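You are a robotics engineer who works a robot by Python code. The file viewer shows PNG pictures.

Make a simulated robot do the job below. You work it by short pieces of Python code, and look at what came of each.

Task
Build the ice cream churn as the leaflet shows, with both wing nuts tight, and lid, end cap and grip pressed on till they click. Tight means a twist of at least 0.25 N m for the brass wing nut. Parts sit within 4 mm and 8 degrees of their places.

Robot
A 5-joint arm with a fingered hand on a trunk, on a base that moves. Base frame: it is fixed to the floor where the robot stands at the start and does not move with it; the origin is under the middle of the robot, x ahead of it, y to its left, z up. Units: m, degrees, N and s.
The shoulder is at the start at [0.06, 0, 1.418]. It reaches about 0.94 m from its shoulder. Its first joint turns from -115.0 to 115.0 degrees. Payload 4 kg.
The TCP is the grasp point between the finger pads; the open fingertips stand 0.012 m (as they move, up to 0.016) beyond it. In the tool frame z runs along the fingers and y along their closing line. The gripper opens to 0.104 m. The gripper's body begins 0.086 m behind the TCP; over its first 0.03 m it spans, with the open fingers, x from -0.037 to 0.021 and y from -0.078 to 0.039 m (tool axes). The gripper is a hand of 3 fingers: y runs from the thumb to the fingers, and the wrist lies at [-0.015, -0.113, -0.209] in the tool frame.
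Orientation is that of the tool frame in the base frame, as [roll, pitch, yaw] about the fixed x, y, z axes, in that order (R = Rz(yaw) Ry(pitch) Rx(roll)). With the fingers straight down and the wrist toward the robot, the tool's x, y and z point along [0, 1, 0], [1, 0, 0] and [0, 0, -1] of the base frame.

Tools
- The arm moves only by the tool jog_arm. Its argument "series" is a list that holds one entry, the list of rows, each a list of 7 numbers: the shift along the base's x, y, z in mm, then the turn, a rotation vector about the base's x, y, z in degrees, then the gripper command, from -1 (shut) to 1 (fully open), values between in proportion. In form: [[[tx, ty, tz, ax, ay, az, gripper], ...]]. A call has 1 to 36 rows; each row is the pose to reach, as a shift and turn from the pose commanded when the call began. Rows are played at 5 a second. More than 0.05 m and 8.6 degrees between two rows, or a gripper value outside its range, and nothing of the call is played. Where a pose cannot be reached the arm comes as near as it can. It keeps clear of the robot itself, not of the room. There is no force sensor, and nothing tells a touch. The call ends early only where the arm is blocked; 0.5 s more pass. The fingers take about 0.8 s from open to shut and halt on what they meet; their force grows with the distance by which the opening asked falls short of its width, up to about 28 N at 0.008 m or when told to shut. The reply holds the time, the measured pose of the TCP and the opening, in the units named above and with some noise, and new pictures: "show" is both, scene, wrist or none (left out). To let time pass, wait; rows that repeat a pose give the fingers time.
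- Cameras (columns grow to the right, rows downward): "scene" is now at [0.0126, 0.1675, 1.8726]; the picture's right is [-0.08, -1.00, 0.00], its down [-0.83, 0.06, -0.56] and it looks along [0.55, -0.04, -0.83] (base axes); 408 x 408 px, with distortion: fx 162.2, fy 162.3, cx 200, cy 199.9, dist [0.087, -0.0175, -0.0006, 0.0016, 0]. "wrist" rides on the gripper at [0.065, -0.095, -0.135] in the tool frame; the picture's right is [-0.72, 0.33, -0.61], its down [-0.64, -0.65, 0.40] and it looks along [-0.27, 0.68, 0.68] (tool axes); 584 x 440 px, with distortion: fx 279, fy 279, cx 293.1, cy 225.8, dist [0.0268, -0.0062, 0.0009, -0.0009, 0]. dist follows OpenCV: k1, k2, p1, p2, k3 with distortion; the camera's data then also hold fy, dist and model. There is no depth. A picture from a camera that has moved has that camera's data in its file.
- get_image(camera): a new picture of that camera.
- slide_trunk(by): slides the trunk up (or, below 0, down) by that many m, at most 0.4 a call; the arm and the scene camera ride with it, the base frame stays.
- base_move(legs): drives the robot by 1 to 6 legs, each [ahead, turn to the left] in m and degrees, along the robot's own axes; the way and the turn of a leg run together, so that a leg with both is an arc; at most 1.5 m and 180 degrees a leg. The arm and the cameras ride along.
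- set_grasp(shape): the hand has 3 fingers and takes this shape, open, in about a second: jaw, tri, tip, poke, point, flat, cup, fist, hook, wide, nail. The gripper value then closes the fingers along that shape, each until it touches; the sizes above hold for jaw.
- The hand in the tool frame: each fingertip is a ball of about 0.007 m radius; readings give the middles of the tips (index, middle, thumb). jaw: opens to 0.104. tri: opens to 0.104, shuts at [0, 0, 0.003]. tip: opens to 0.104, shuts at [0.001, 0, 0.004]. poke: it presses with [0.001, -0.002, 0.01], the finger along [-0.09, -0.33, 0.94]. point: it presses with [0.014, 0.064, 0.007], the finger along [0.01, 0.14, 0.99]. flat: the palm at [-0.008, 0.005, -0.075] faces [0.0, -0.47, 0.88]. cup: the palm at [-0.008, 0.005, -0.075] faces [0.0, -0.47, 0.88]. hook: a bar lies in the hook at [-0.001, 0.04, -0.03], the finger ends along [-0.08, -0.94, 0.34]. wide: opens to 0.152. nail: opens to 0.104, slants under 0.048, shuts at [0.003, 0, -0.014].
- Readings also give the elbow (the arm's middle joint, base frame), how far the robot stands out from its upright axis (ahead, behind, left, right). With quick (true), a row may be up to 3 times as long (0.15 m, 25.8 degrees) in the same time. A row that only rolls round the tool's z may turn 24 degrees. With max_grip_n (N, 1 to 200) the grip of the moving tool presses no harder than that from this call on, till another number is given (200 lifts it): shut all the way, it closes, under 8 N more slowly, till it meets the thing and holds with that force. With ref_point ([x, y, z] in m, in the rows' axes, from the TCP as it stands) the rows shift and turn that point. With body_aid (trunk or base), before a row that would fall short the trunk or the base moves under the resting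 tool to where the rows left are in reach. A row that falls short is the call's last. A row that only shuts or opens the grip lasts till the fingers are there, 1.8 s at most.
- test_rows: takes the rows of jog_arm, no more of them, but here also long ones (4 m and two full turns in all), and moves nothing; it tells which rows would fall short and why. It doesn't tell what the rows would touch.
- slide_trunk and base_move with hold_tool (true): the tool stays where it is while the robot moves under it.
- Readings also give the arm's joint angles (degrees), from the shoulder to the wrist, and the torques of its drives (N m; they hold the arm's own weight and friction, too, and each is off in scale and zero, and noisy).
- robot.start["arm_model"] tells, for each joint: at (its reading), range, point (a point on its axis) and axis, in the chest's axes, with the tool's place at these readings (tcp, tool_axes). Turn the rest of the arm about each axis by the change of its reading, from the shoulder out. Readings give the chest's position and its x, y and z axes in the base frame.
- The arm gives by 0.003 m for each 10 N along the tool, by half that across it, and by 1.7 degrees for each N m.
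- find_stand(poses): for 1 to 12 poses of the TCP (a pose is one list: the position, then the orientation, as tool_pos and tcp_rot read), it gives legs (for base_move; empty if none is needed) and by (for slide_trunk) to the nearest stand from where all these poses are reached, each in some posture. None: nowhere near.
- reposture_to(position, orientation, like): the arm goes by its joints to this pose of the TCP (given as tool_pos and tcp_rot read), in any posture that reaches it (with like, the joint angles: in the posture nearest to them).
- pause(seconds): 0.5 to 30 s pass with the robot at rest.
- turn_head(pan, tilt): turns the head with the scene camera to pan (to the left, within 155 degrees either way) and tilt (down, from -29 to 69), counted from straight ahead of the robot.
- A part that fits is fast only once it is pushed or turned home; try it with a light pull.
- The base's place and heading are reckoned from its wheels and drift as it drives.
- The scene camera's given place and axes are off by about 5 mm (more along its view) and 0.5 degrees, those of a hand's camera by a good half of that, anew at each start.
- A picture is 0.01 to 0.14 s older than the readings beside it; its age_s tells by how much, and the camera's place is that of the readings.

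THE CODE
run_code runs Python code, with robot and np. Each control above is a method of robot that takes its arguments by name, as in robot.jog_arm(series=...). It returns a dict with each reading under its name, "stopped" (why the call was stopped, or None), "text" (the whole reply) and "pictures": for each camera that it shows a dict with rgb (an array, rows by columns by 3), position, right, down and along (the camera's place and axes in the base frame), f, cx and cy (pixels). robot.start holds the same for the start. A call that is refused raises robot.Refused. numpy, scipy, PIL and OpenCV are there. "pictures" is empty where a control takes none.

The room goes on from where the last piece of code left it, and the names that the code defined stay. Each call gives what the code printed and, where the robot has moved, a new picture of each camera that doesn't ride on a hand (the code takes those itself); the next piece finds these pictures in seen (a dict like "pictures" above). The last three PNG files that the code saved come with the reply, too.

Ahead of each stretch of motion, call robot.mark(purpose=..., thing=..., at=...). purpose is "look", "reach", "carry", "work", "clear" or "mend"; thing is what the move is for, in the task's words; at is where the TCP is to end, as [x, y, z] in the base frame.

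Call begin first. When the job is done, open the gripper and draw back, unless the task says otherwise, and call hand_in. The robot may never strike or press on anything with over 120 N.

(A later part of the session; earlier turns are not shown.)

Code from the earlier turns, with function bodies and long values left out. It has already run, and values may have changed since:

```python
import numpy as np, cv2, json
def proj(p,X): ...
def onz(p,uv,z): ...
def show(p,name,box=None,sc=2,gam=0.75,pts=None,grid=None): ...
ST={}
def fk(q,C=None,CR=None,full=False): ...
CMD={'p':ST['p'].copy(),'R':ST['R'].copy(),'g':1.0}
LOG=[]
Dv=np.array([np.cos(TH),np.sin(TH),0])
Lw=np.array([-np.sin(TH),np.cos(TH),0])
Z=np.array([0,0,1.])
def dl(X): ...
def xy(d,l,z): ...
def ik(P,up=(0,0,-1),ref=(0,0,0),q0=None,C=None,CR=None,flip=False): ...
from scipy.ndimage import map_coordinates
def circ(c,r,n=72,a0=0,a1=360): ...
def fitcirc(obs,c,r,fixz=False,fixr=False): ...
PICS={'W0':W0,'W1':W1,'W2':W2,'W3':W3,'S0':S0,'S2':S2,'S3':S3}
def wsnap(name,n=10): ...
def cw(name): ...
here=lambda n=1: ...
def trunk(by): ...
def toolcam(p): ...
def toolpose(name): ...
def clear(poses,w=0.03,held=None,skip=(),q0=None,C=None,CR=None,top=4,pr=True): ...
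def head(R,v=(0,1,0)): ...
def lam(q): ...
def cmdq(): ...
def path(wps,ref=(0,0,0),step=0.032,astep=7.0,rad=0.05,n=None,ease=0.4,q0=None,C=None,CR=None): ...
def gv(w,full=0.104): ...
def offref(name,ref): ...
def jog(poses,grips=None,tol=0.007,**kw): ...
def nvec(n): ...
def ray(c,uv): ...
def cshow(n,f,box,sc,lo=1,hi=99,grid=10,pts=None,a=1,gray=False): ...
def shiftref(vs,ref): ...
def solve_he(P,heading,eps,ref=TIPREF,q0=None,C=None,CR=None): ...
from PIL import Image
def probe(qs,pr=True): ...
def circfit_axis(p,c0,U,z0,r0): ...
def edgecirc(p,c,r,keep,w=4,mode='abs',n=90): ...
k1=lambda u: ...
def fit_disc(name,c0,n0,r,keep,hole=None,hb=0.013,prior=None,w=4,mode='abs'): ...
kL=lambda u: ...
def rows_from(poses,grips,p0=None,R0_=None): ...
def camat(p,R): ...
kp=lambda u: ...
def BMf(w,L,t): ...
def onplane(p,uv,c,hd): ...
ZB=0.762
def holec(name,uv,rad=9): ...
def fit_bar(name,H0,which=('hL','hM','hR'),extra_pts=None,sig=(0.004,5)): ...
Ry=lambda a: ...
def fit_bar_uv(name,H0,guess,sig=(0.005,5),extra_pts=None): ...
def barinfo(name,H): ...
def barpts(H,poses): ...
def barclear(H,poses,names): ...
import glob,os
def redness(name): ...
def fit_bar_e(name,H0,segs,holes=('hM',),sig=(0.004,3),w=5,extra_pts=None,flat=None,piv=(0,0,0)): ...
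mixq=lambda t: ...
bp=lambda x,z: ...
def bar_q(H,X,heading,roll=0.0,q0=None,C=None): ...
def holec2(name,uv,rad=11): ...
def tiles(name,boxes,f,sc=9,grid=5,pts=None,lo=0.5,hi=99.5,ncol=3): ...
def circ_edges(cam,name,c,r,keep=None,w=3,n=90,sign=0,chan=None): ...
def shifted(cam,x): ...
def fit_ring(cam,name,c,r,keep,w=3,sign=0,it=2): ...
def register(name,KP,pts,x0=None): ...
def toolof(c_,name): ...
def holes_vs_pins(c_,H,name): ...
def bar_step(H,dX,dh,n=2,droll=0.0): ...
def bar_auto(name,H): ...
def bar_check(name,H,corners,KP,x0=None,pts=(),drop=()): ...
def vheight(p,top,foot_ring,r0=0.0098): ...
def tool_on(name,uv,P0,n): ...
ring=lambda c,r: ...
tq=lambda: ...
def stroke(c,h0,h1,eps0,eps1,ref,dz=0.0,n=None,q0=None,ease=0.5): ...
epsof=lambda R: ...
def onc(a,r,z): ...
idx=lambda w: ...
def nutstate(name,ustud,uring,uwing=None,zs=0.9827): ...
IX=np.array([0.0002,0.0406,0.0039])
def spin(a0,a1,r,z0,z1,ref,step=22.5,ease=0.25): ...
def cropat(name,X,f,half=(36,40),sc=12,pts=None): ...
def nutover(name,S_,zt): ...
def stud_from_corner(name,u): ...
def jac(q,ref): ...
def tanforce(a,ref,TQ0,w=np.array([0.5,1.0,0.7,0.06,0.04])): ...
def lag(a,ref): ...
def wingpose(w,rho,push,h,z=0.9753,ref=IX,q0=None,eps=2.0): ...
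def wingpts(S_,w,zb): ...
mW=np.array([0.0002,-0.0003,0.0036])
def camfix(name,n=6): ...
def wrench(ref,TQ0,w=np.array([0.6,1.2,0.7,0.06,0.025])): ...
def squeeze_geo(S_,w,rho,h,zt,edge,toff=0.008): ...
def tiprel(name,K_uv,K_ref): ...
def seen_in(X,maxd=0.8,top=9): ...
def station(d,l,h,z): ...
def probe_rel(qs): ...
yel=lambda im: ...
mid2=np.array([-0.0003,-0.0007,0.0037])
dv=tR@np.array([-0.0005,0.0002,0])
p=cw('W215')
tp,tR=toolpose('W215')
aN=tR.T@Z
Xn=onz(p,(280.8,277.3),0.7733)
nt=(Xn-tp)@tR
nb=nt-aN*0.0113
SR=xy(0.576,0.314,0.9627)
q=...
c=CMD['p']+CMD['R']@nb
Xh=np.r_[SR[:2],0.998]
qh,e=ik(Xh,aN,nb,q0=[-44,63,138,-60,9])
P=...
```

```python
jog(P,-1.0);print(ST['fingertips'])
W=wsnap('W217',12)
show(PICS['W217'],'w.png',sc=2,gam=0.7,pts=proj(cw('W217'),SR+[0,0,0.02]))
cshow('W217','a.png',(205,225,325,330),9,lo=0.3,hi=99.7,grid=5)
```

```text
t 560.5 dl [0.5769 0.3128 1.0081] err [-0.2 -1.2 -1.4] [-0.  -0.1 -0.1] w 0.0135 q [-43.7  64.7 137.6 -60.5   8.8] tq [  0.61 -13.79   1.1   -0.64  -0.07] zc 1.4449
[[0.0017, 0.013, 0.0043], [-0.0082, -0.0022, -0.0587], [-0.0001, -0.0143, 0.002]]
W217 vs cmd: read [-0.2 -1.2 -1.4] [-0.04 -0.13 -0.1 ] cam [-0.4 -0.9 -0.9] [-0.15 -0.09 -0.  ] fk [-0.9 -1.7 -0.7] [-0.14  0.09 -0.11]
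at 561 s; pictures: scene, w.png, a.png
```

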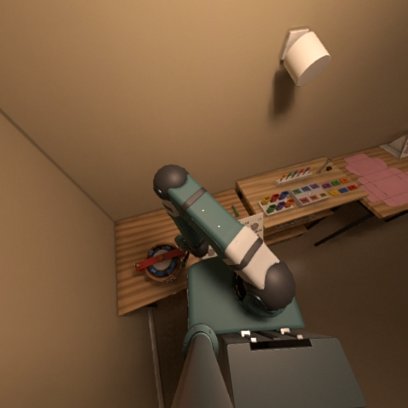

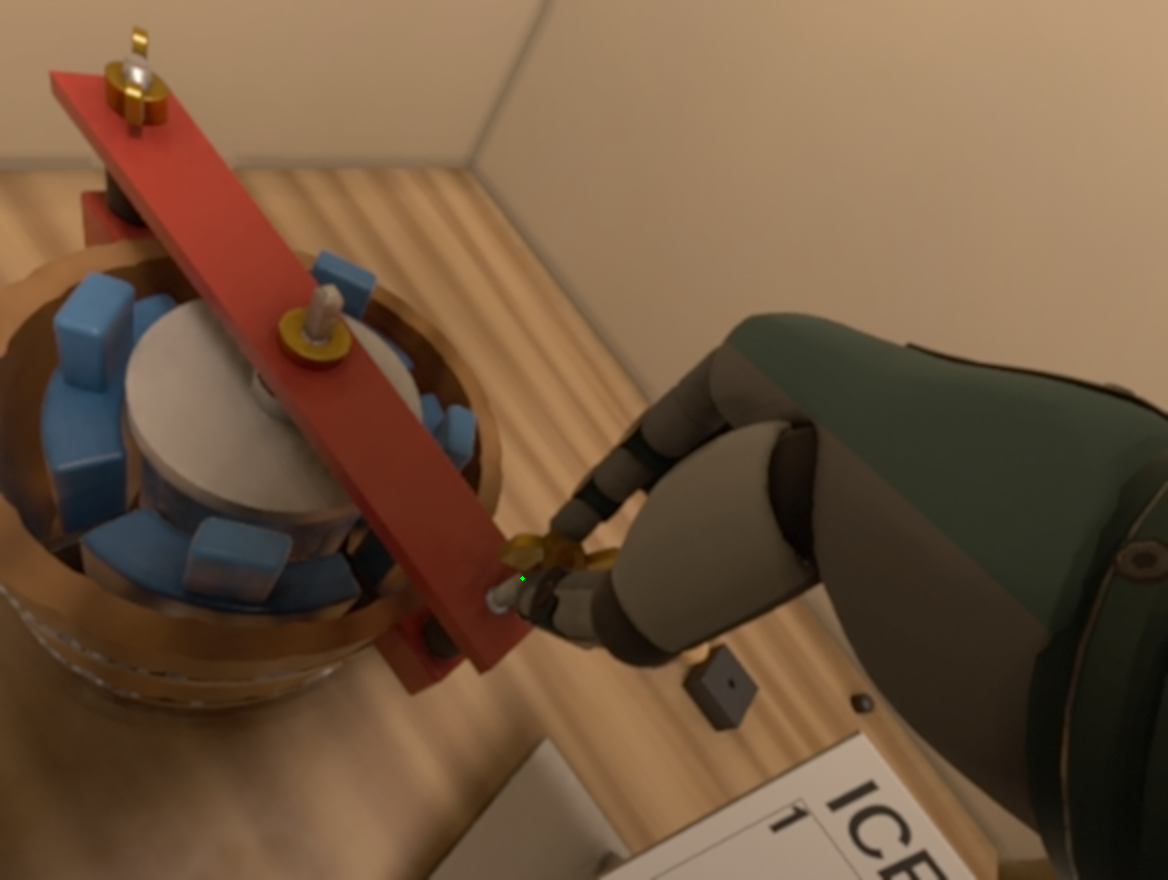

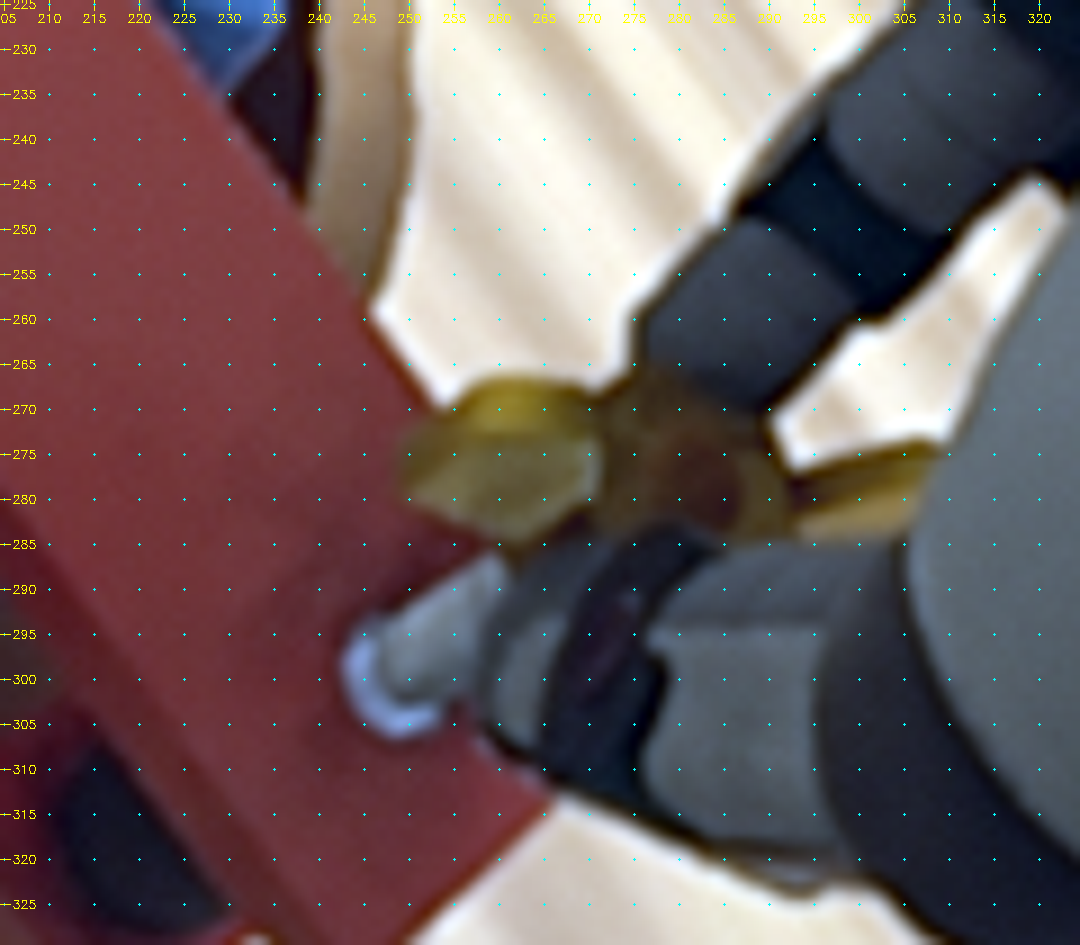

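```python
tiles('W217',[(225,280,275,345),(130,130,185,195),(15,5,95,70)],'a.png',sc=11,ncol=3)
cshow('W180','b.png',(205,255,285,320),11,lo=0.3,hi=99.7,grid=5)
```

```text
at 561 s; pictures: b.png
```

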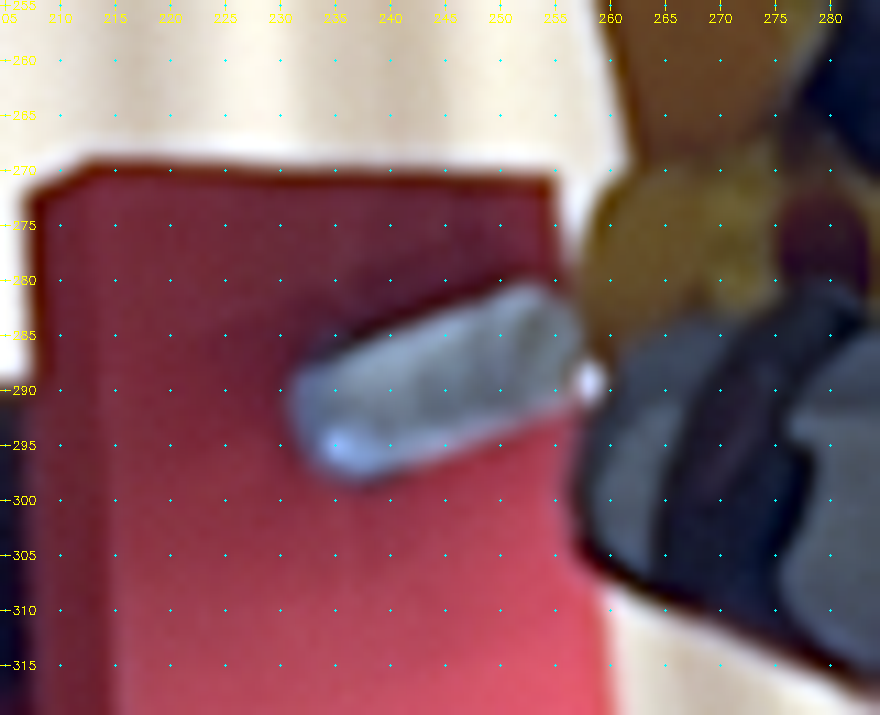

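View /workdir/runs/start0/a.png

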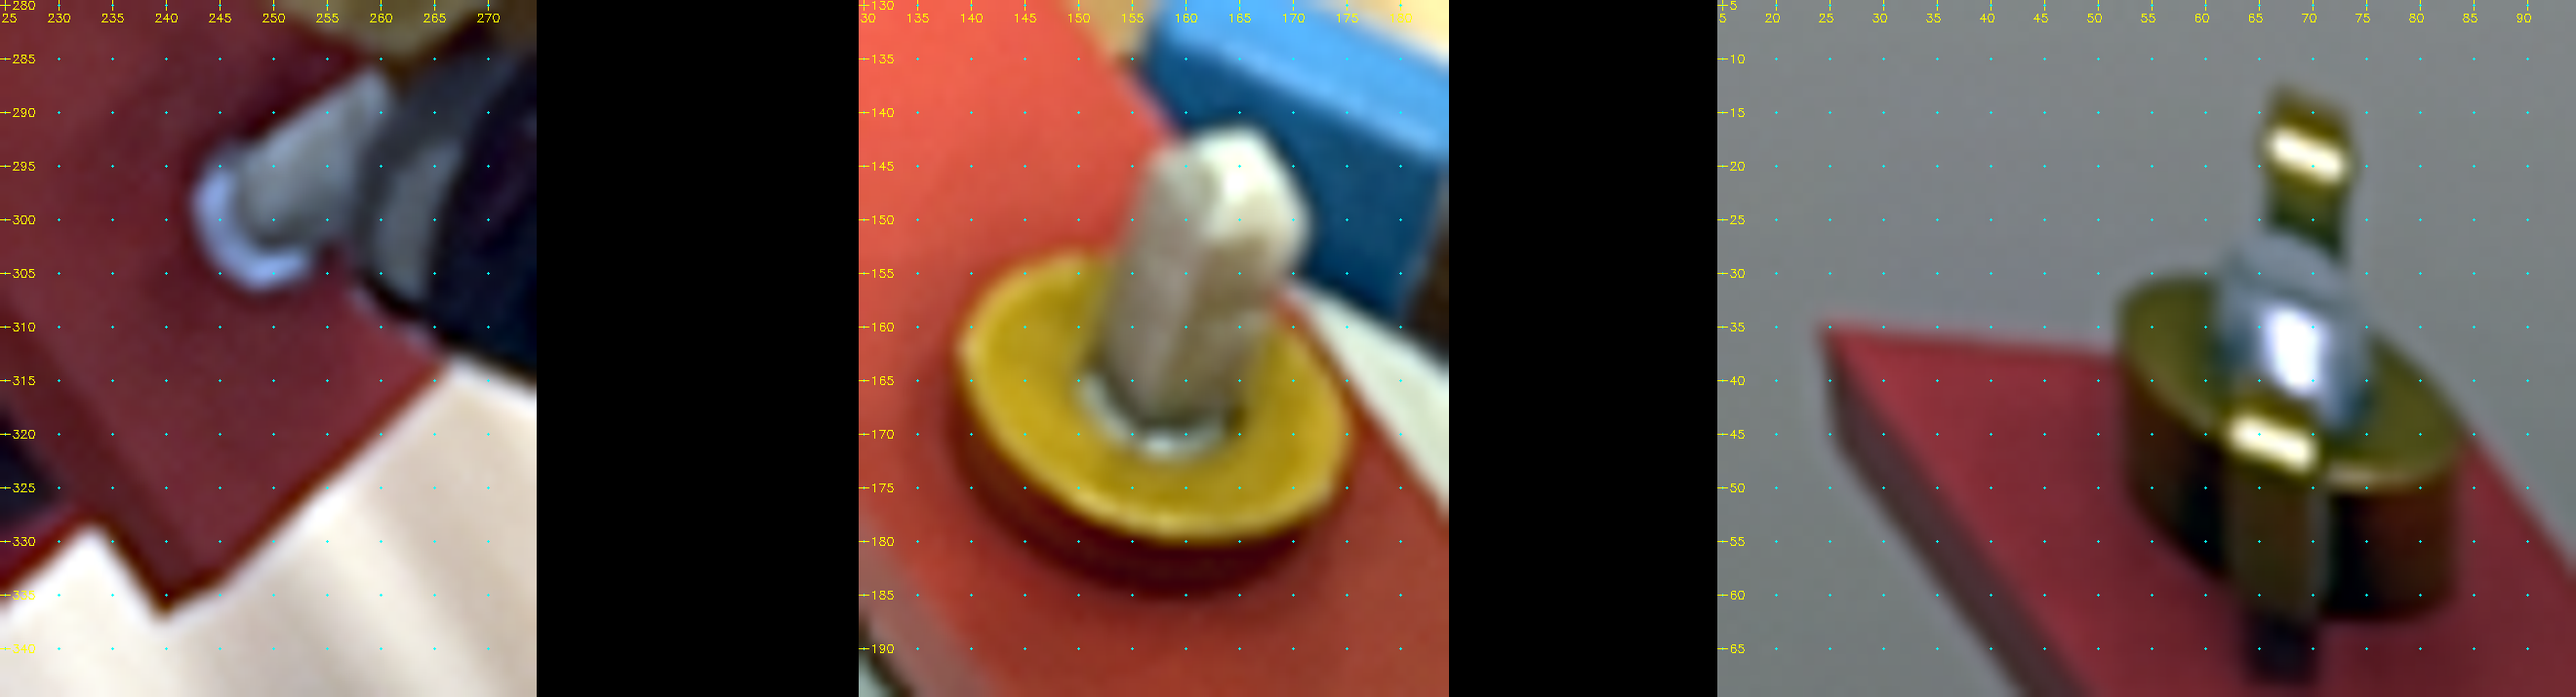

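```python
p=cw('W217');tp,tR=toolpose('W217');tc=toolcam(PICS['W217'])
cr,rr,e=fitcirc([(p,np.array([(243.8,294),(242.6,297.5),(243.2,301.3),(245.2,304.6),(248.5,306.4),(252,305.8)]))],SR,0.0045,fixz=True);print('ring',dl(cr),rr,e)
print('corner',dl(onz(p,(245,334.5),0.9627)),dl(onz(p,(266.5,314),0.9627)),'left corner',dl(onz(p,(24.3,35),0.9627)))
cc,rc,e=fitcirc([(p,circ_edges(p,'W217',onz(p,(157.3,166.3),0.9707),0.0121,w=2.5,sign=-1,chan=yel,keep=lambda u,a:u[1]>157 or u[0]<150))],onz(p,(157.3,166.3),0.9707),0.0121,fixz=True);print('collar',dl(cc),rc,e)
print('stud L top',dl(onz(p,(68.2,29.5),0.9827)))
nt2=tool_on('W217',(281.3,277.8),nt,aN);nb=nt2-aN*0.0113;T_=PICS['W217']['tips'];m_=(T_[0]+T_[2])/2;print('nut top',nt2,'axis at tips',nt2+aN*((m_[2]-nt2[2])/aN[2]),'tips mid',m_,'tilt',np.degrees(tR@aN)[:2])
Xb=tp+tR@nb;print('nut base',dl(Xb),'minus stud',((dl(Xb)-dl(cr))*1e3).round(1))
e1=np.cross(aN,[0,1,0]);e1/=np.linalg.norm(e1);e2=np.cross(aN,e1);ring=lambda c,r:c+r*(np.cos(np.linspace(0,6.28,24))[:,None]*e1+np.sin(np.linspace(0,6.28,24))[:,None]*e2)
cshow('W217','a.png',(230,255,310,320),14,lo=0.3,hi=99.7,grid=5,pts=np.vstack([proj(tc,ring(nt2,0.0093)),proj(tc,ring(nb,0.0093)),proj(tc,ring(nt2,0.004)),proj(p,circ(cr+[0,0,0.02],0.003,12)),proj(p,circ(cr+[0,0,0.0165],0.0038,12)),proj(p,circ(cr,0.0038,12))]))
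p0=cw('W180');print('L: corners-stud',[((dl(onz(p0,u,0.9627))-dl(onz(p0,(236.3,291.7),0.9627)))*1e3).round(1) for u in((213,269),(255.2,270.5))])
```

```text
ring [0.576  0.3127 0.9627] 0.0054905907395966305 0.1110600256529255
corner [0.5572 0.2956 0.9627] [0.5803 0.2958 0.9627] left corner [0.5558 0.5679 0.9627]
collar [0.5748 0.4328 0.9707] 0.012105227688057506 0.18573333640962725
stud L top [0.5757 0.5518 0.9827]
nut top [-0.0002 -0.0008  0.0001] axis at tips [-0.0005 -0.0009  0.0032] tips mid [ 0.0008 -0.0007  0.0032] tilt [-0.0856  0.1528]
nut base [0.5759 0.3126 0.9971] minus stud [-0.1 -0.1 34.4]
L: corners-stud [array([-17.3,  16.8,   0. ]), array([19.6, 15.9,  0. ])]
at 561 s; pictures: a.png
```

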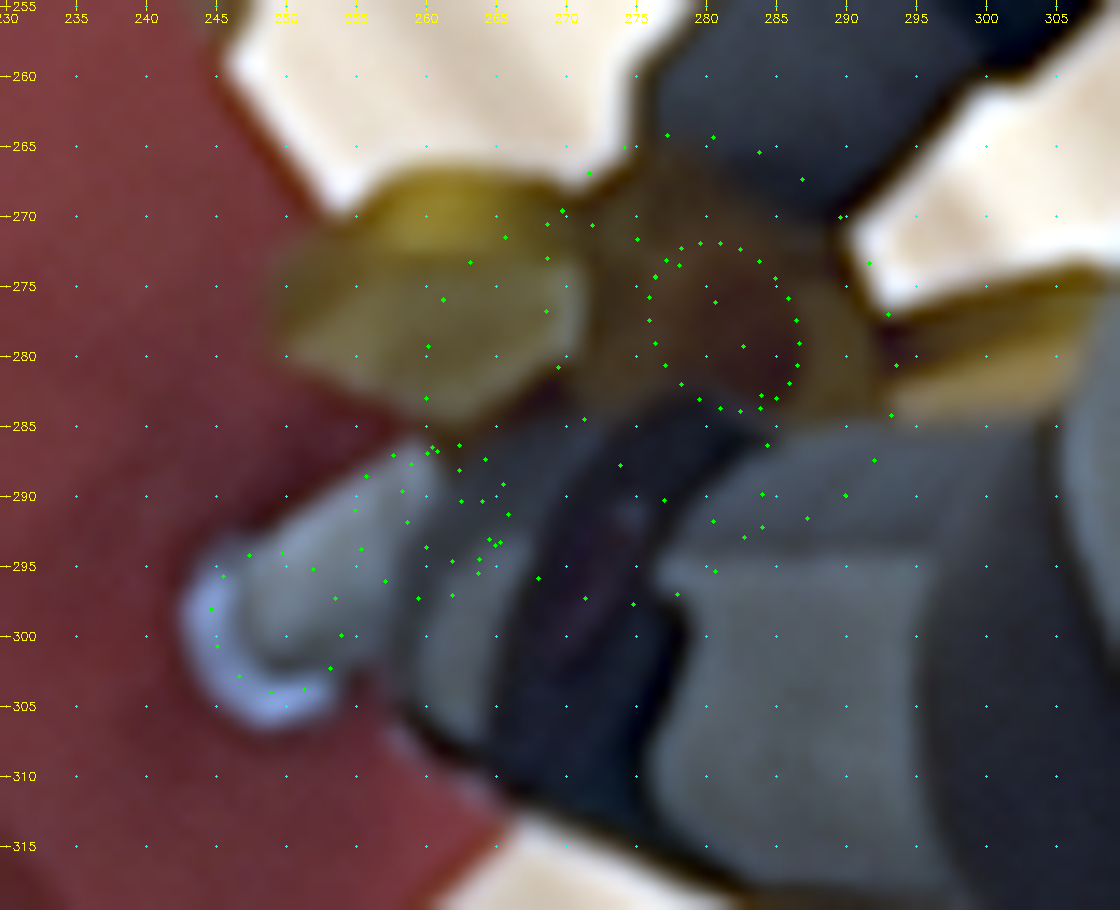

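```python
dx=-0.0005*Dv;SRt=xy(0.5758,0.3125,0.9827)
jog(shiftref([dx+[0,0,-0.004],dx+[0,0,-0.009],dx+[0,0,-0.013],dx+[0,0,-0.0155],dx+[0,0,-0.0172]],nb),-1.0);print(ST['fingertips'])
W=wsnap('W218',12)
p=cw('W218');tp,tR=toolpose('W218');print(dl(tp+tR@nb))
cshow('W218','a.png',(230,245,320,325),12,lo=0.3,hi=99.7,grid=5,pts=np.vstack([proj(tc,ring(nt2,0.004)),proj(p,circ(SRt,0.003,12))]))
```

```text
t 562.0 dl [0.5765 0.3149 0.9926] err [0.5 0.8 0.3] [-0.  -0.1 -0.1] w 0.0138 q [-43.8  67.6 135.4 -61.5   8.9] tq [  1.18 -11.99   1.56  -0.33  -0.12] zc 1.445
[[0.0017, 0.013, 0.0043], [-0.0082, -0.0022, -0.0587], [0.0011, -0.0145, 0.0027]]
W218 vs cmd: read [0.5 0.8 0.3] [-0.02 -0.12 -0.13] cam [ 1.7 -0.6  0.7] [-0.08 -0.16 -0.03] fk [ 1.4 -0.6  2.1] [ 0.   -0.18 -0.12]
[0.5774 0.3134 0.9815]
at 562 s; pictures: scene, a.png
```

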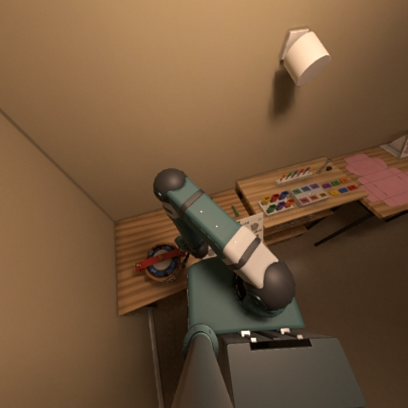

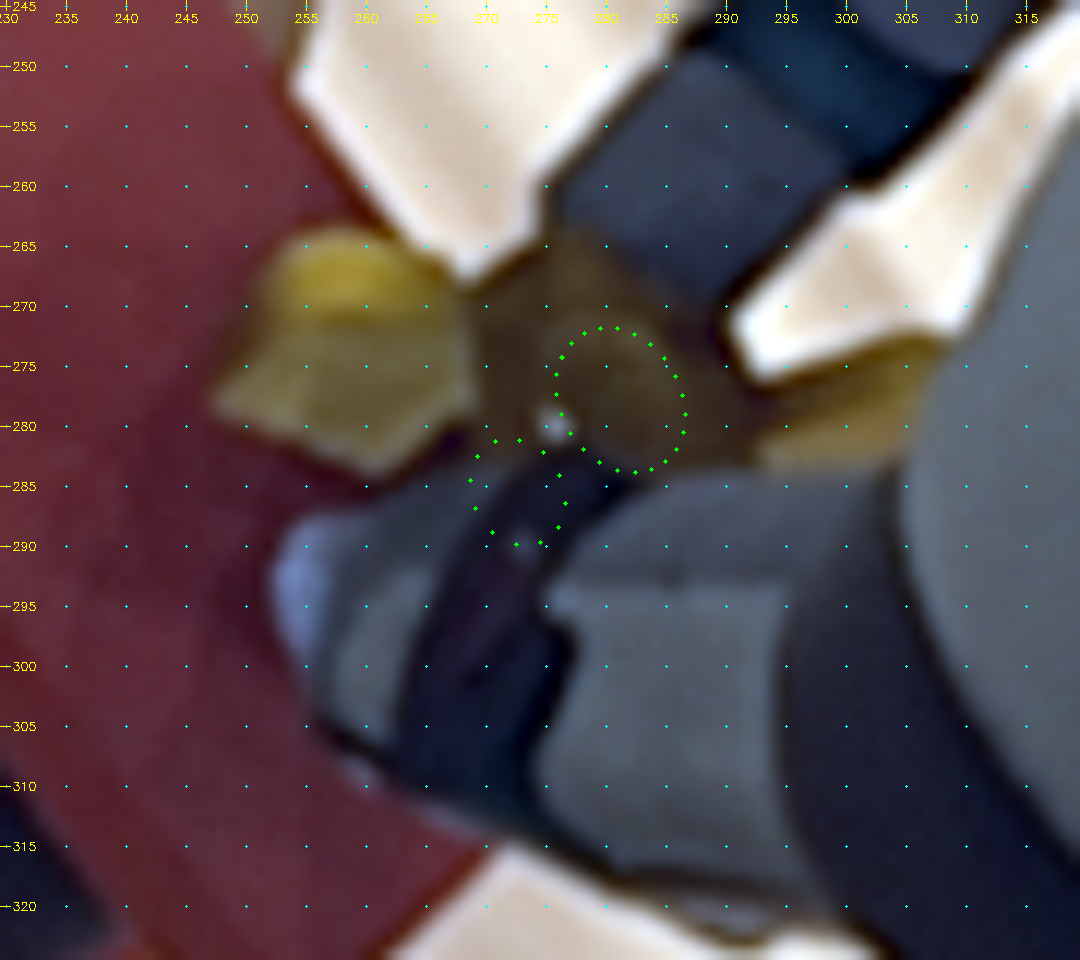

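```python
def featshift(n0,n1,X,half=14):
    "shift of the picture patch about X between two pictures, in mm on its level"
    g=np.arange(-half,half+.01,0.25)*1e-3;A,B=np.meshgrid(g,g,indexing='ij');Pts=X+A.reshape(-1,1)*Dv+B.reshape(-1,1)*Lw;I=[]
    for n in(n0,n1):
        U=proj(cw(n),Pts);im=PICS[n]['rgb'].astype(float);G=np.log(im[...,1]+5);I.append(map_coordinates(G,U[:,::-1].T,order=1).reshape(A.shape).astype(np.float32))
    m=16;r=cv2.matchTemplate(I[1],I[0][m:-m,m:-m],cv2.TM_CCOEFF_NORMED);i,j=np.unravel_index(r.argmax(),r.shape);return (i-m)*0.25,(j-m)*0.25,round(float(r.max()),3)
print(featshift('W217','W218',xy(0.5572,0.2956,0.9627),10),featshift('W217','W218',xy(0.5748,0.4328,0.9707),18),featshift('W217','W218',xy(0.594,0.35,0.9627),10),featshift('W217','W218',xy(0.557,0.35,0.9627),10))
tiles('W218',[(235,310,285,355)],'a.png',sc=12,ncol=1)
a=np.array(Image.open('a.png'));cshow('W217','t1.png',(240,255,320,300),12,lo=0.3,hi=90,grid=5);b=np.array(Image.open('t1.png'));cshow('W218','t1.png',(240,255,320,300),12,lo=0.3,hi=90,grid=5);c_=np.array(Image.open('t1.png'));os.remove('t1.png')
Image.fromarray(np.vstack([b,c_])).save('b.png')
```

```text
(np.float64(0.25), np.float64(0.0), 0.989) (np.float64(0.5), np.float64(-0.5), 0.986) (np.float64(0.5), np.float64(1.5), 0.982) (np.float64(0.75), np.float64(0.0), 0.985)
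at 562 s; pictures: a.png, b.png
```

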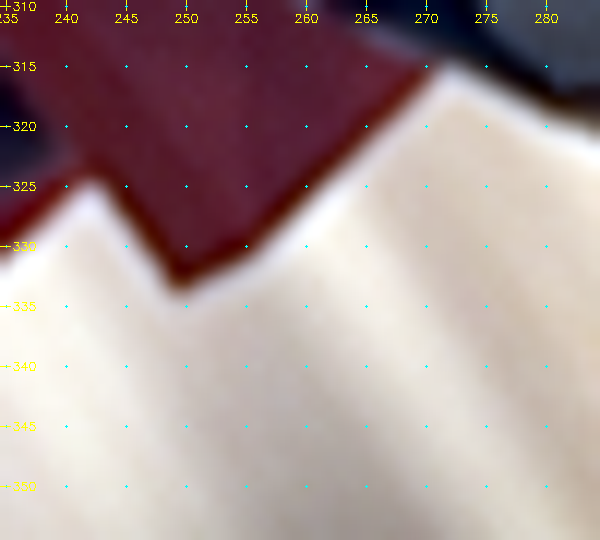

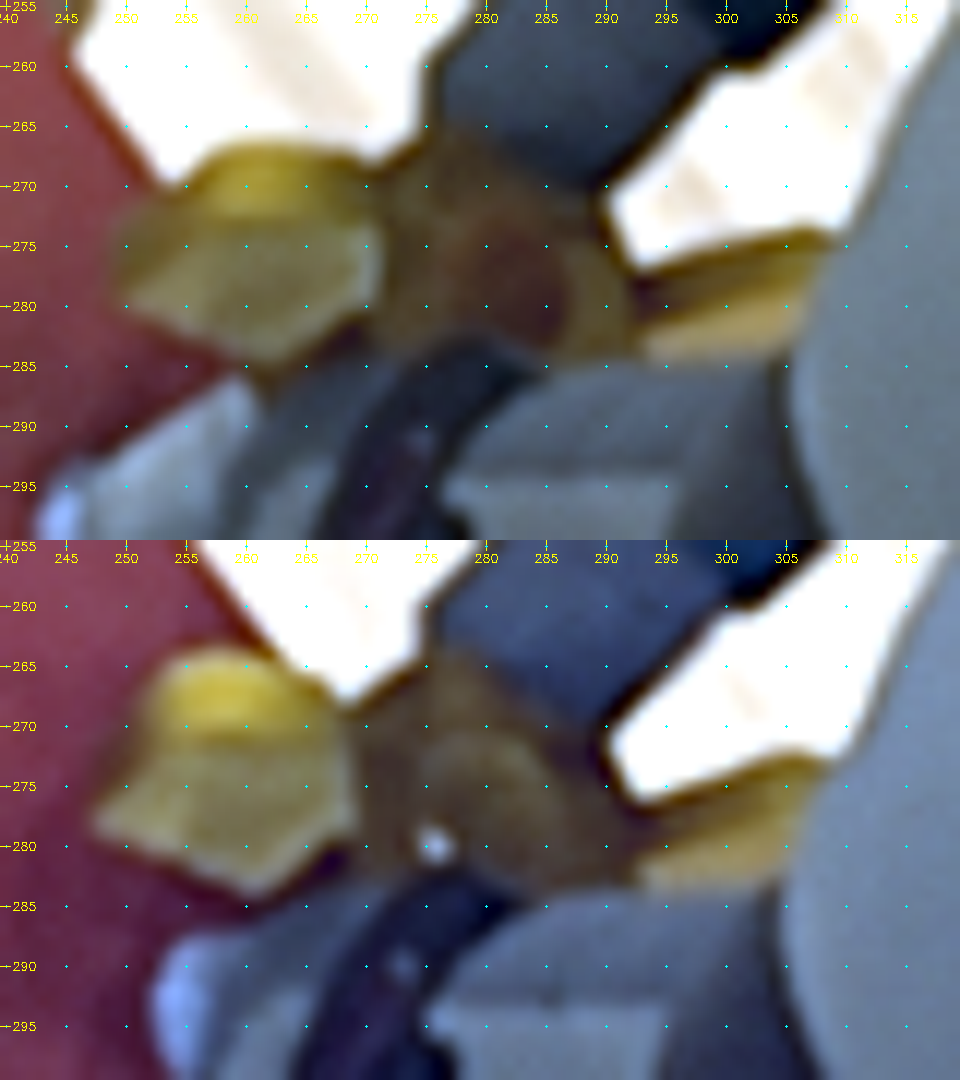

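```python
dx=-0.0011*Dv-0.0011*Lw
jog(shiftref([[0,0,0.003],dx+[0,0,0.0048],dx+[0,0,0.0038]],nb),-1.0);print(ST['fingertips'])
W=wsnap('W219',12)
p=cw('W219');tp,tR=toolpose('W219');print(dl(tp+tR@nb),featshift('W217','W219',xy(0.5572,0.2956,0.9627),10),featshift('W217','W219',xy(0.5748,0.4328,0.9707),18))
cshow('W219','t1.png',(240,255,320,300),12,lo=0.3,hi=90,grid=5);c_=np.array(Image.open('t1.png'));os.remove('t1.png')
Image.fromarray(np.vstack([b,c_])).save('b.png')
```

```text
t 563.5 dl [0.5753 0.3128 0.9958] err [ 0.1 -0.1 -0.3] [-0.1 -0.1 -0.1] w 0.0114 q [-43.7  67.4 136.  -61.7   8.8] tq [  0.64 -13.09   1.41  -0.64  -0.07] zc 1.4449
[[0.0006, 0.0127, 0.0039], [-0.0082, -0.0022, -0.0587], [0.0, -0.0157, 0.0034]]
W219 vs cmd: read [ 0.1 -0.1 -0.3] [-0.11 -0.13 -0.05] cam [ 0.2  0.2 -0. ] [-0.23 -0.11  0.06] fk [-0.4 -1.3 -0.4] [-0.1   0.   -0.06]
[0.5746 0.3127 0.9846] (np.float64(0.25), np.float64(0.75), 0.989) (np.float64(0.25), np.float64(1.25), 0.989)
at 564 s; pictures: scene, b.png
```

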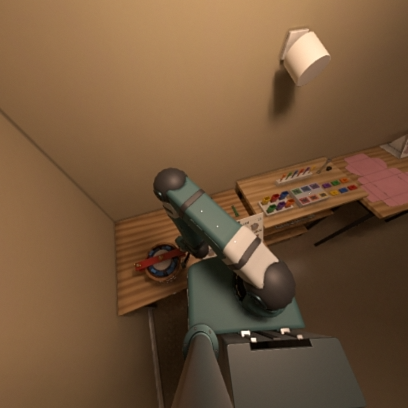

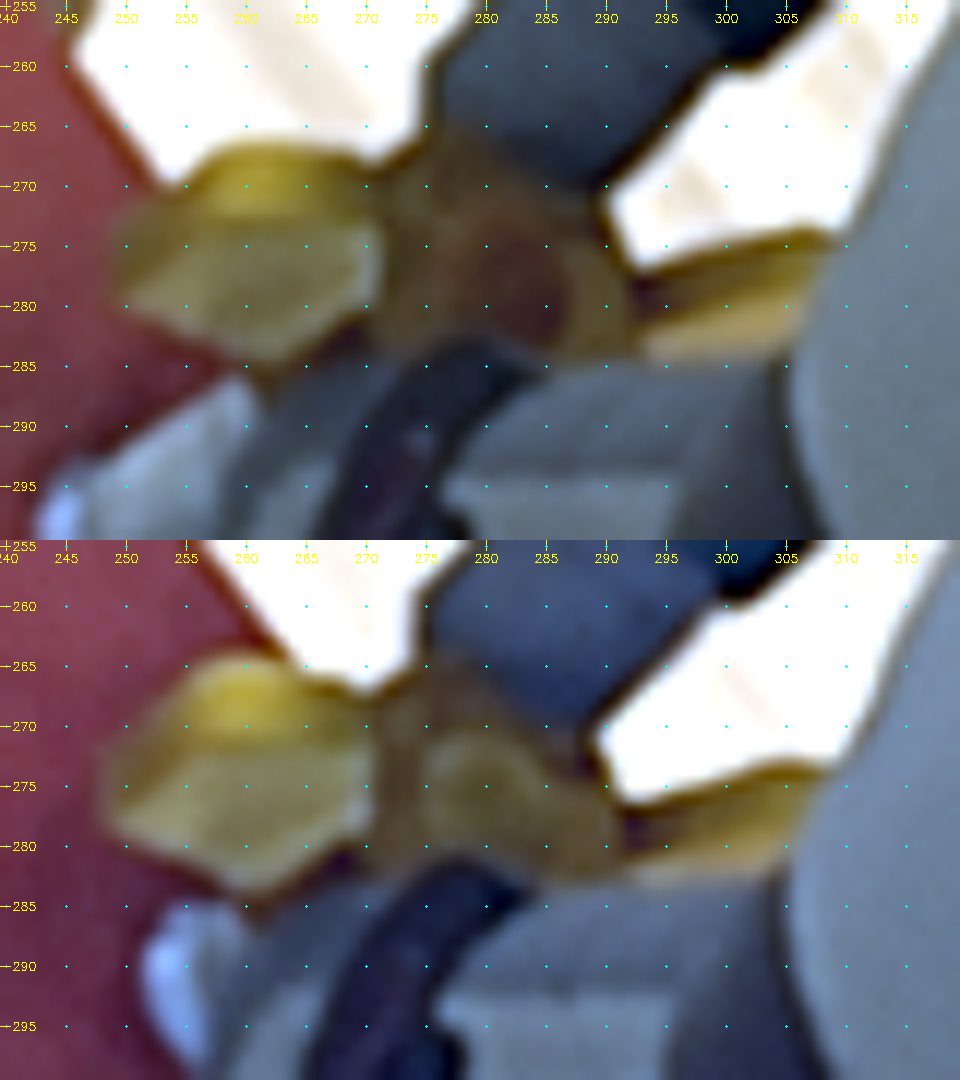

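```python
dx=0.0003*Dv-0.0003*Lw
jog(shiftref([dx+[0,0,-0.002],dx+[0,0,-0.0045]],nb),-1.0)
for i in range(4):
    if tq()[3]>-0.40: break
    jog(shiftref([[0,0,-0.002],[0,0,-0.0035]],nb),-1.0)
print(ST['fingertips'])
W=wsnap('W220',12)
p=cw('W220');tp,tR=toolpose('W220');print(dl(tp+tR@nb),featshift('W217','W220',xy(0.5572,0.2956,0.9627),10),featshift('W217','W220',xy(0.5748,0.4328,0.9707),18))
cshow('W220','a.png',(235,245,320,320),12,lo=0.3,hi=95,grid=5)
```

```text
t 564.2 dl [0.5737 0.3132 0.9935] err [-1.5  1.   1.9] [-0.1 -0.  -0.1] w 0.0114 q [-43.6  67.9 135.8 -62.1   8.7] tq [  1.26 -10.93   1.75   0.04  -0.17] zc 1.4451
[[0.0006, 0.0127, 0.0039], [-0.0082, -0.0022, -0.0587], [0.0002, -0.0138, 0.0036]]
W220 vs cmd: read [-1.5  1.   1.9] [-0.13 -0.04 -0.08] cam [-0.  -0.2  2.2] [-0.13 -0.32 -0.04] fk [-1.3 -1.7  2.3] [-0.14 -0.13 -0.02]
[0.5749 0.3119 0.9823] (np.float64(0.5), np.float64(1.0), 0.986) (np.float64(1.25), np.float64(1.25), 0.982)
at 564 s; pictures: scene, a.png
```

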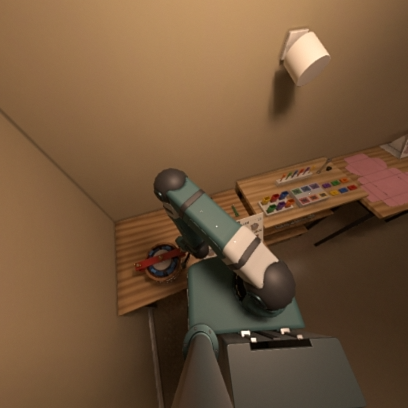

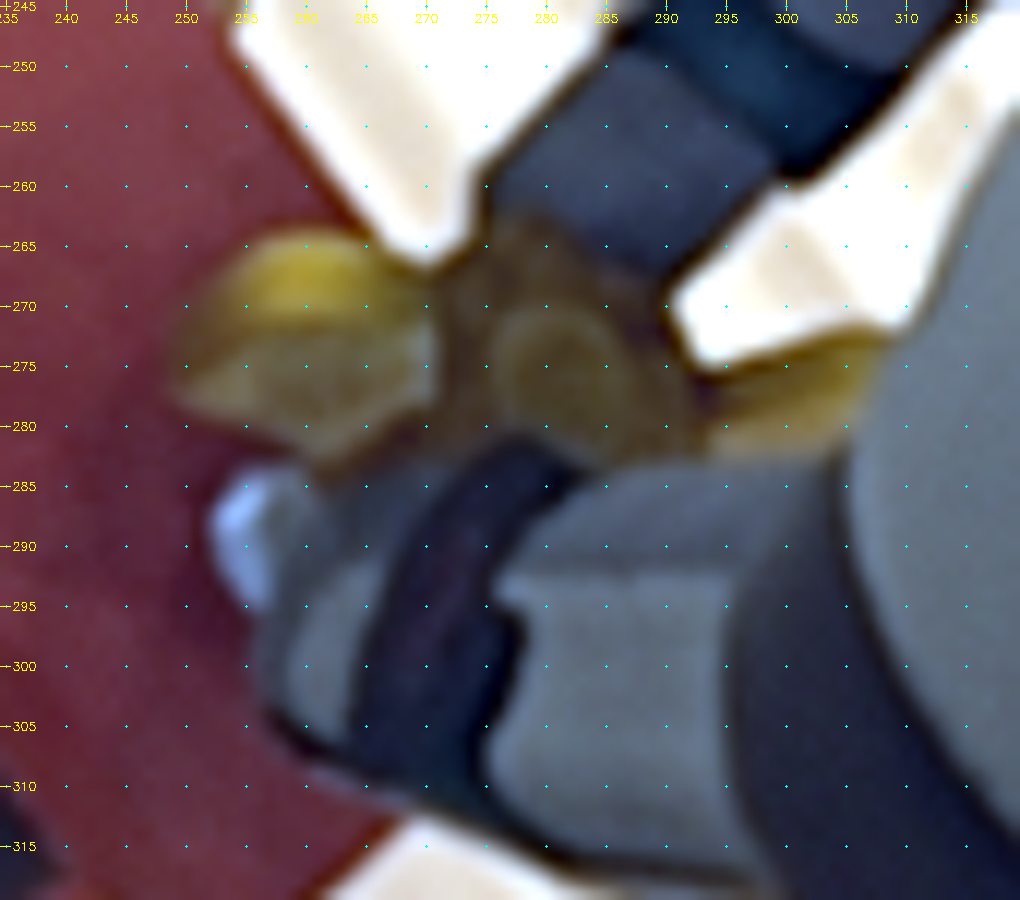

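```python
dx=0.0014*Dv+0.0007*Lw
jog(shiftref([dx*0.3+[0,0,0.0016],dx+[0,0,0.0016],dx+[0,0,0.0006]],nb),-1.0);print(ST['fingertips'])
W=wsnap('W221',12)
p=cw('W221');tp,tR=toolpose('W221');print(dl(tp+tR@nb),featshift('W217','W221',xy(0.5572,0.2956,0.9627),10),featshift('W217','W221',xy(0.5748,0.4328,0.9707),18))
T=[]
for n in('W218','W219','W220','W221'): cshow(n,'t1.png',(240,255,310,305),10,lo=0.3,hi=93,grid=5);T.append(np.array(Image.open('t1.png')))
os.remove('t1.png');Image.fromarray(np.vstack([np.hstack(T[:2]),np.hstack(T[2:])])).save('b.png')
```

```text
t 565.0 dl [0.5751 0.3128 0.9935] err [-1.8 -0.1  1.3] [-0.1 -0.1 -0.1] w 0.011 q [-43.6  67.7 135.6 -61.6   8.7] tq [  1.19 -12.4    0.33  -0.38  -0.13] zc 1.4453
[[0.0012, 0.0115, 0.0039], [-0.0082, -0.0022, -0.0587], [0.0003, -0.0145, 0.0031]]
W221 vs cmd: read [-1.8 -0.1  1.3] [-0.1  -0.13 -0.06] cam [-3.  -0.6  1.8] [-0.14 -0.1   0.07] fk [-2.2 -1.7  2.1] [-0.14 -0.03 -0.  ]
[0.5734 0.3115 0.9825] (np.float64(-2.0), np.float64(0.0), 0.988) (np.float64(-1.75), np.float64(0.0), 0.984)
at 565 s; pictures: scene, b.png
```

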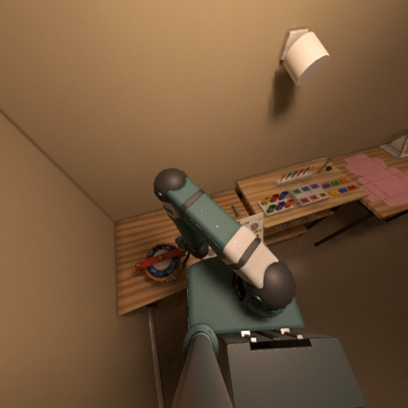

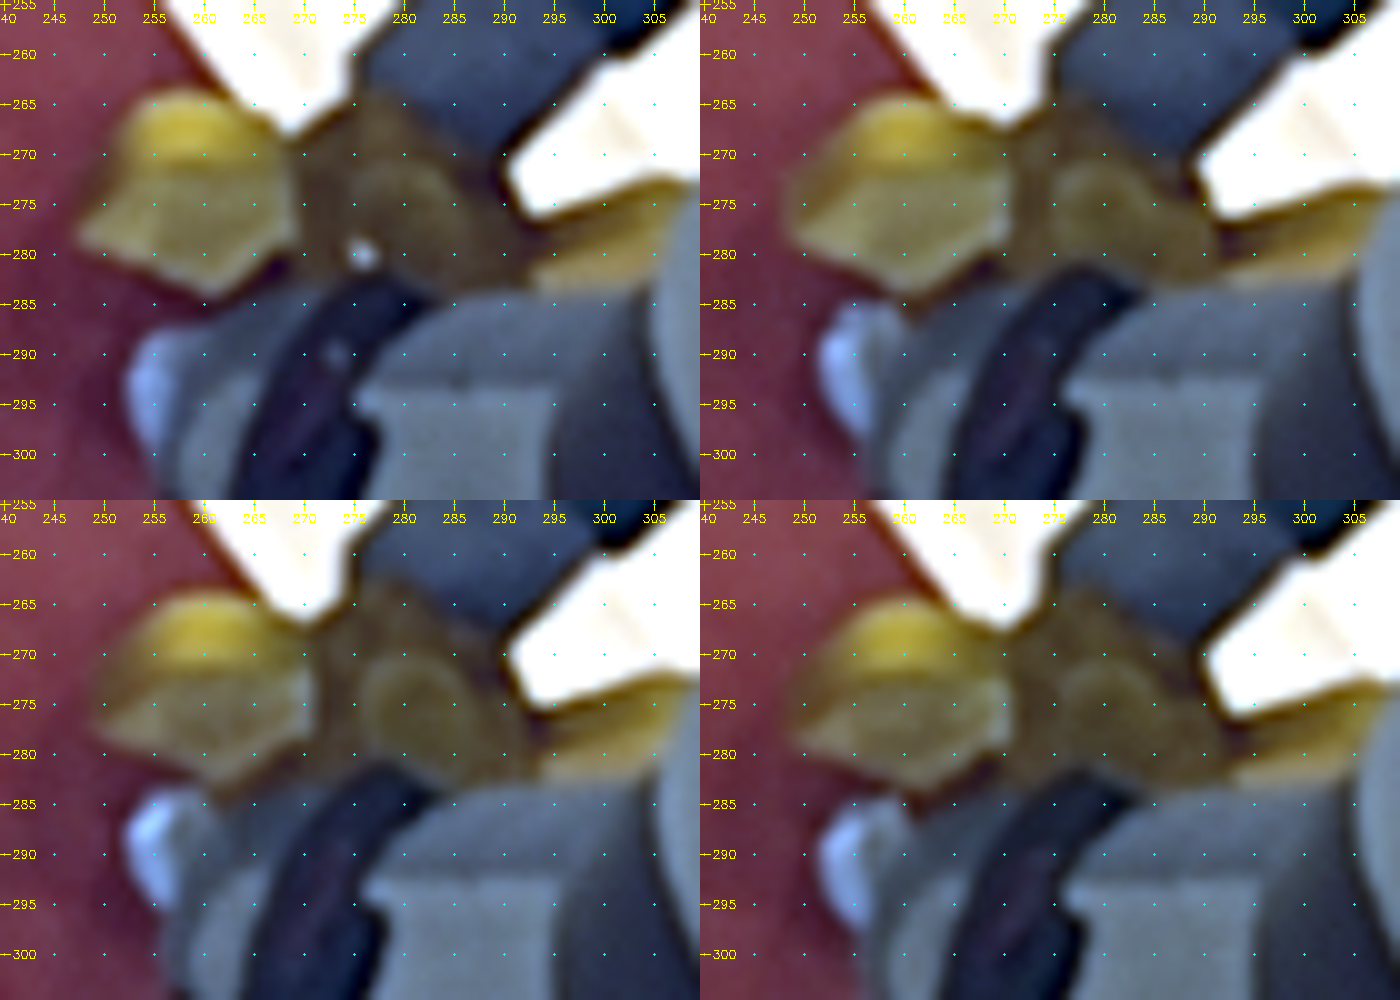

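```python
T=[]
for n in('W180','W181','W182','W183'): cshow(n,'t1.png',(218,255,298,305),10,lo=0.3,hi=96,grid=5);T.append(np.array(Image.open('t1.png')))
os.remove('t1.png');Image.fromarray(np.vstack([np.hstack(T[:2]),np.hstack(T[2:])])).save('b.png')
for t in LOG:
    pass
print([ (n,dl(toolpose(n)[0]).round(4).tolist()) for n in('W180','W181','W182','W183')])
print(seen_in(SRt,0.4,12))
```

```text
[('W180', [0.5802, 0.5498, 1.0088]), ('W181', [0.5796, 0.5508, 0.9959]), ('W182', [0.5787, 0.5498, 0.9916]), ('W183', [0.5779, 0.5479, 0.9813])]
[(np.float64(0.46), 'W58', [244.0, 127.0]), (np.float64(0.67), 'W218', [273.0, 285.0]), (np.float64(0.68), 'W220', [273.0, 282.0]), (np.float64(0.68), 'W221', [274.0, 281.0]), (np.float64(0.69), 'W219', [272.0, 284.0]), (np.float64(0.72), 'W217', [262.0, 291.0]), (np.float64(0.73), 'W146', [266.0, 298.0]), (np.float64(0.73), 'W57', [147.0, 211.0]), (np.float64(0.75), 'W145', [260.0, 300.0]), (np.float64(0.78), 'W144', [248.0, 304.0]), (np.float64(0.87), 'W143', [240.0, 251.0]), (np.float64(0.88), 'W86', [276.0, 408.0])]
at 565 s; pictures: b.png
```

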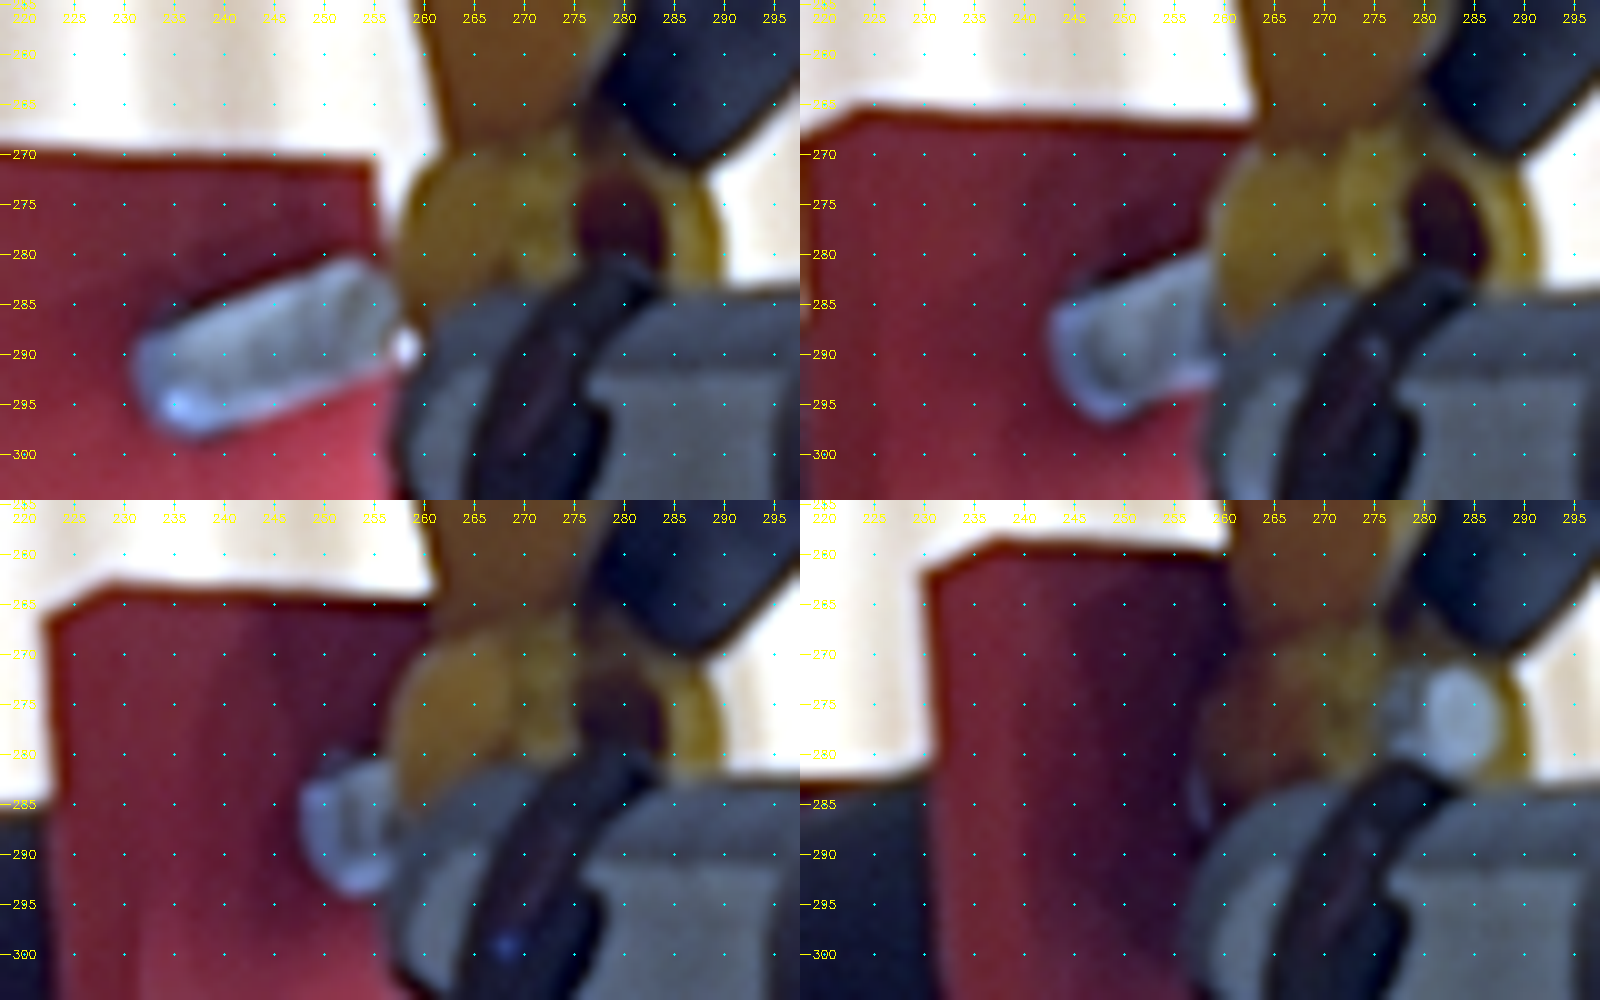

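```python
def ringfit(n,pts):
    p=cw(n);c_,r_,e_=fitcirc([(p,np.array(pts,float))],onz(p,np.mean(pts,0)+[4,0],0.9627),0.0054,fixz=True,fixr=True);return proj(p,c_),e_
RG=dict(W180=[(233,285.5),(231,289),(231.2,293),(233.5,296.8),(237.5,298.2)],W181=[(245,283),(242.7,286.5),(242.8,290.5),(245,295),(249,296.8)],W182=[(251.5,279.8),(248.3,282.5),(247.6,286),(249,291),(253.3,294)],
 W217=[(243.8,294),(242.6,297.5),(243.2,301.3),(245.2,304.6),(248.5,306.4),(252,305.8)],W218=[(255.5,287.5),(253,289.7),(252.2,293),(253,297.3),(255,300)],W219=[(255,285),(252.5,287),(251.5,290),(252.5,294.5),(255.5,297.7)],
 W220=[(256,283.5),(253.3,285.5),(252.2,288.5),(253.2,293),(256,296)],W221=[(255,284.2),(252.4,286.3),(251.5,289.3),(252.5,294),(255.5,297)])
HO=dict(W180=(279.3,277.3),W181=(282.3,277.3),W182=(279.3,277),W217=(281.3,277.8),W218=(280.3,276.8),W219=(279.8,276.3),W220=(281,275.7),W221=(280.7,276.2))
for n in RG:
    ur,e_=ringfit(n,RG[n]);p=cw(n);o,v1=ray(p,HO[n]);_,v2=ray(p,ur);Tn=o+v1*0.1775;h=head(toolpose(n)[1]);out=[]
    al=v1*[1,1,0];al/=np.linalg.norm(al);la_=np.cross(Z,al)
    Rg=o+v2*((Tn[2]-0.0313-o[2])/v2[2]);d_=Tn-Rg
    k=(Tn-o)@al/(v2@al);Hc=Tn[2]-(o+v2*k)[2]
    print(n,ur.round(1),round(e_,2),'nut-stud if in contact: along %.1f left %.1f'%(d_@al*1e3,d_@la_*1e3),'| tool x %.1f y %.1f'%(d_@nvec(h+90)*1e3,d_@nvec(h)*1e3),'| H if concentric %.1f'%(Hc*1e3),'view heading %.0f'%np.degrees(np.arctan2(al@Lw,al@Dv)),'bridge level from nut top by pose %.1f'%((Tn[2]-0.9627)*1e3))
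p=cw('W180');ur,_=ringfit('W180',RG['W180']);A=onz(p,ur,0.9627);o,v=ray(p,(254.3,285.7));al=v*[1,1,0];al/=np.linalg.norm(al);print('stud L height',(o+v*((A-o)@al)/(v@al))[2]-0.9627)
```

```text
W180 [237.3 291. ] 0.06 nut-stud if in contact: along 10.5 left -1.0 | tool x -7.2 y 7.7 | H if concentric 46.4 view heading 14 bridge level from nut top by pose 47.5
W181 [249.  289.2] 0.09 nut-stud if in contact: along 3.2 left -0.1 | tool x -2.0 y 2.5 | H if concentric 35.5 view heading 14 bridge level from nut top by pose 35.8
W182 [254.1 286.7] 0.06 nut-stud if in contact: along -3.6 left 0.4 | tool x 2.5 y -2.7 | H if concentric 26.7 view heading 14 bridge level from nut top by pose 30.3
W217 [249.2 299. ] 0.12 nut-stud if in contact: along 8.2 left -0.1 | tool x -3.8 y 7.2 | H if concentric 44.9 view heading -5 bridge level from nut top by pose 48.1
W218 [259.  294.3] 0.03 nut-stud if in contact: along -0.6 left 1.8 | tool x 1.9 y 0.3 | H if concentric 30.4 view heading -5 bridge level from nut top by pose 32.4
W219 [258.4 291.5] 0.1 nut-stud if in contact: along -1.5 left 0.5 | tool x 1.1 y -1.1 | H if concentric 29.1 view heading -5 bridge level from nut top by pose 35.5
W220 [259.1 290.1] 0.16 nut-stud if in contact: along -1.7 left -0.2 | tool x 0.6 y -1.7 | H if concentric 28.7 view heading -5 bridge level from nut top by pose 33.7
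W221 [258.4 290.8] 0.06 nut-stud if in contact: along -1.2 left -0.2 | tool x 0.3 y -1.2 | H if concentric 29.5 view heading -5 bridge level from nut top by pose 33.8
stud L height 0.02055446571410724
at 565 s; pictures: none, as the robot has not moved
```

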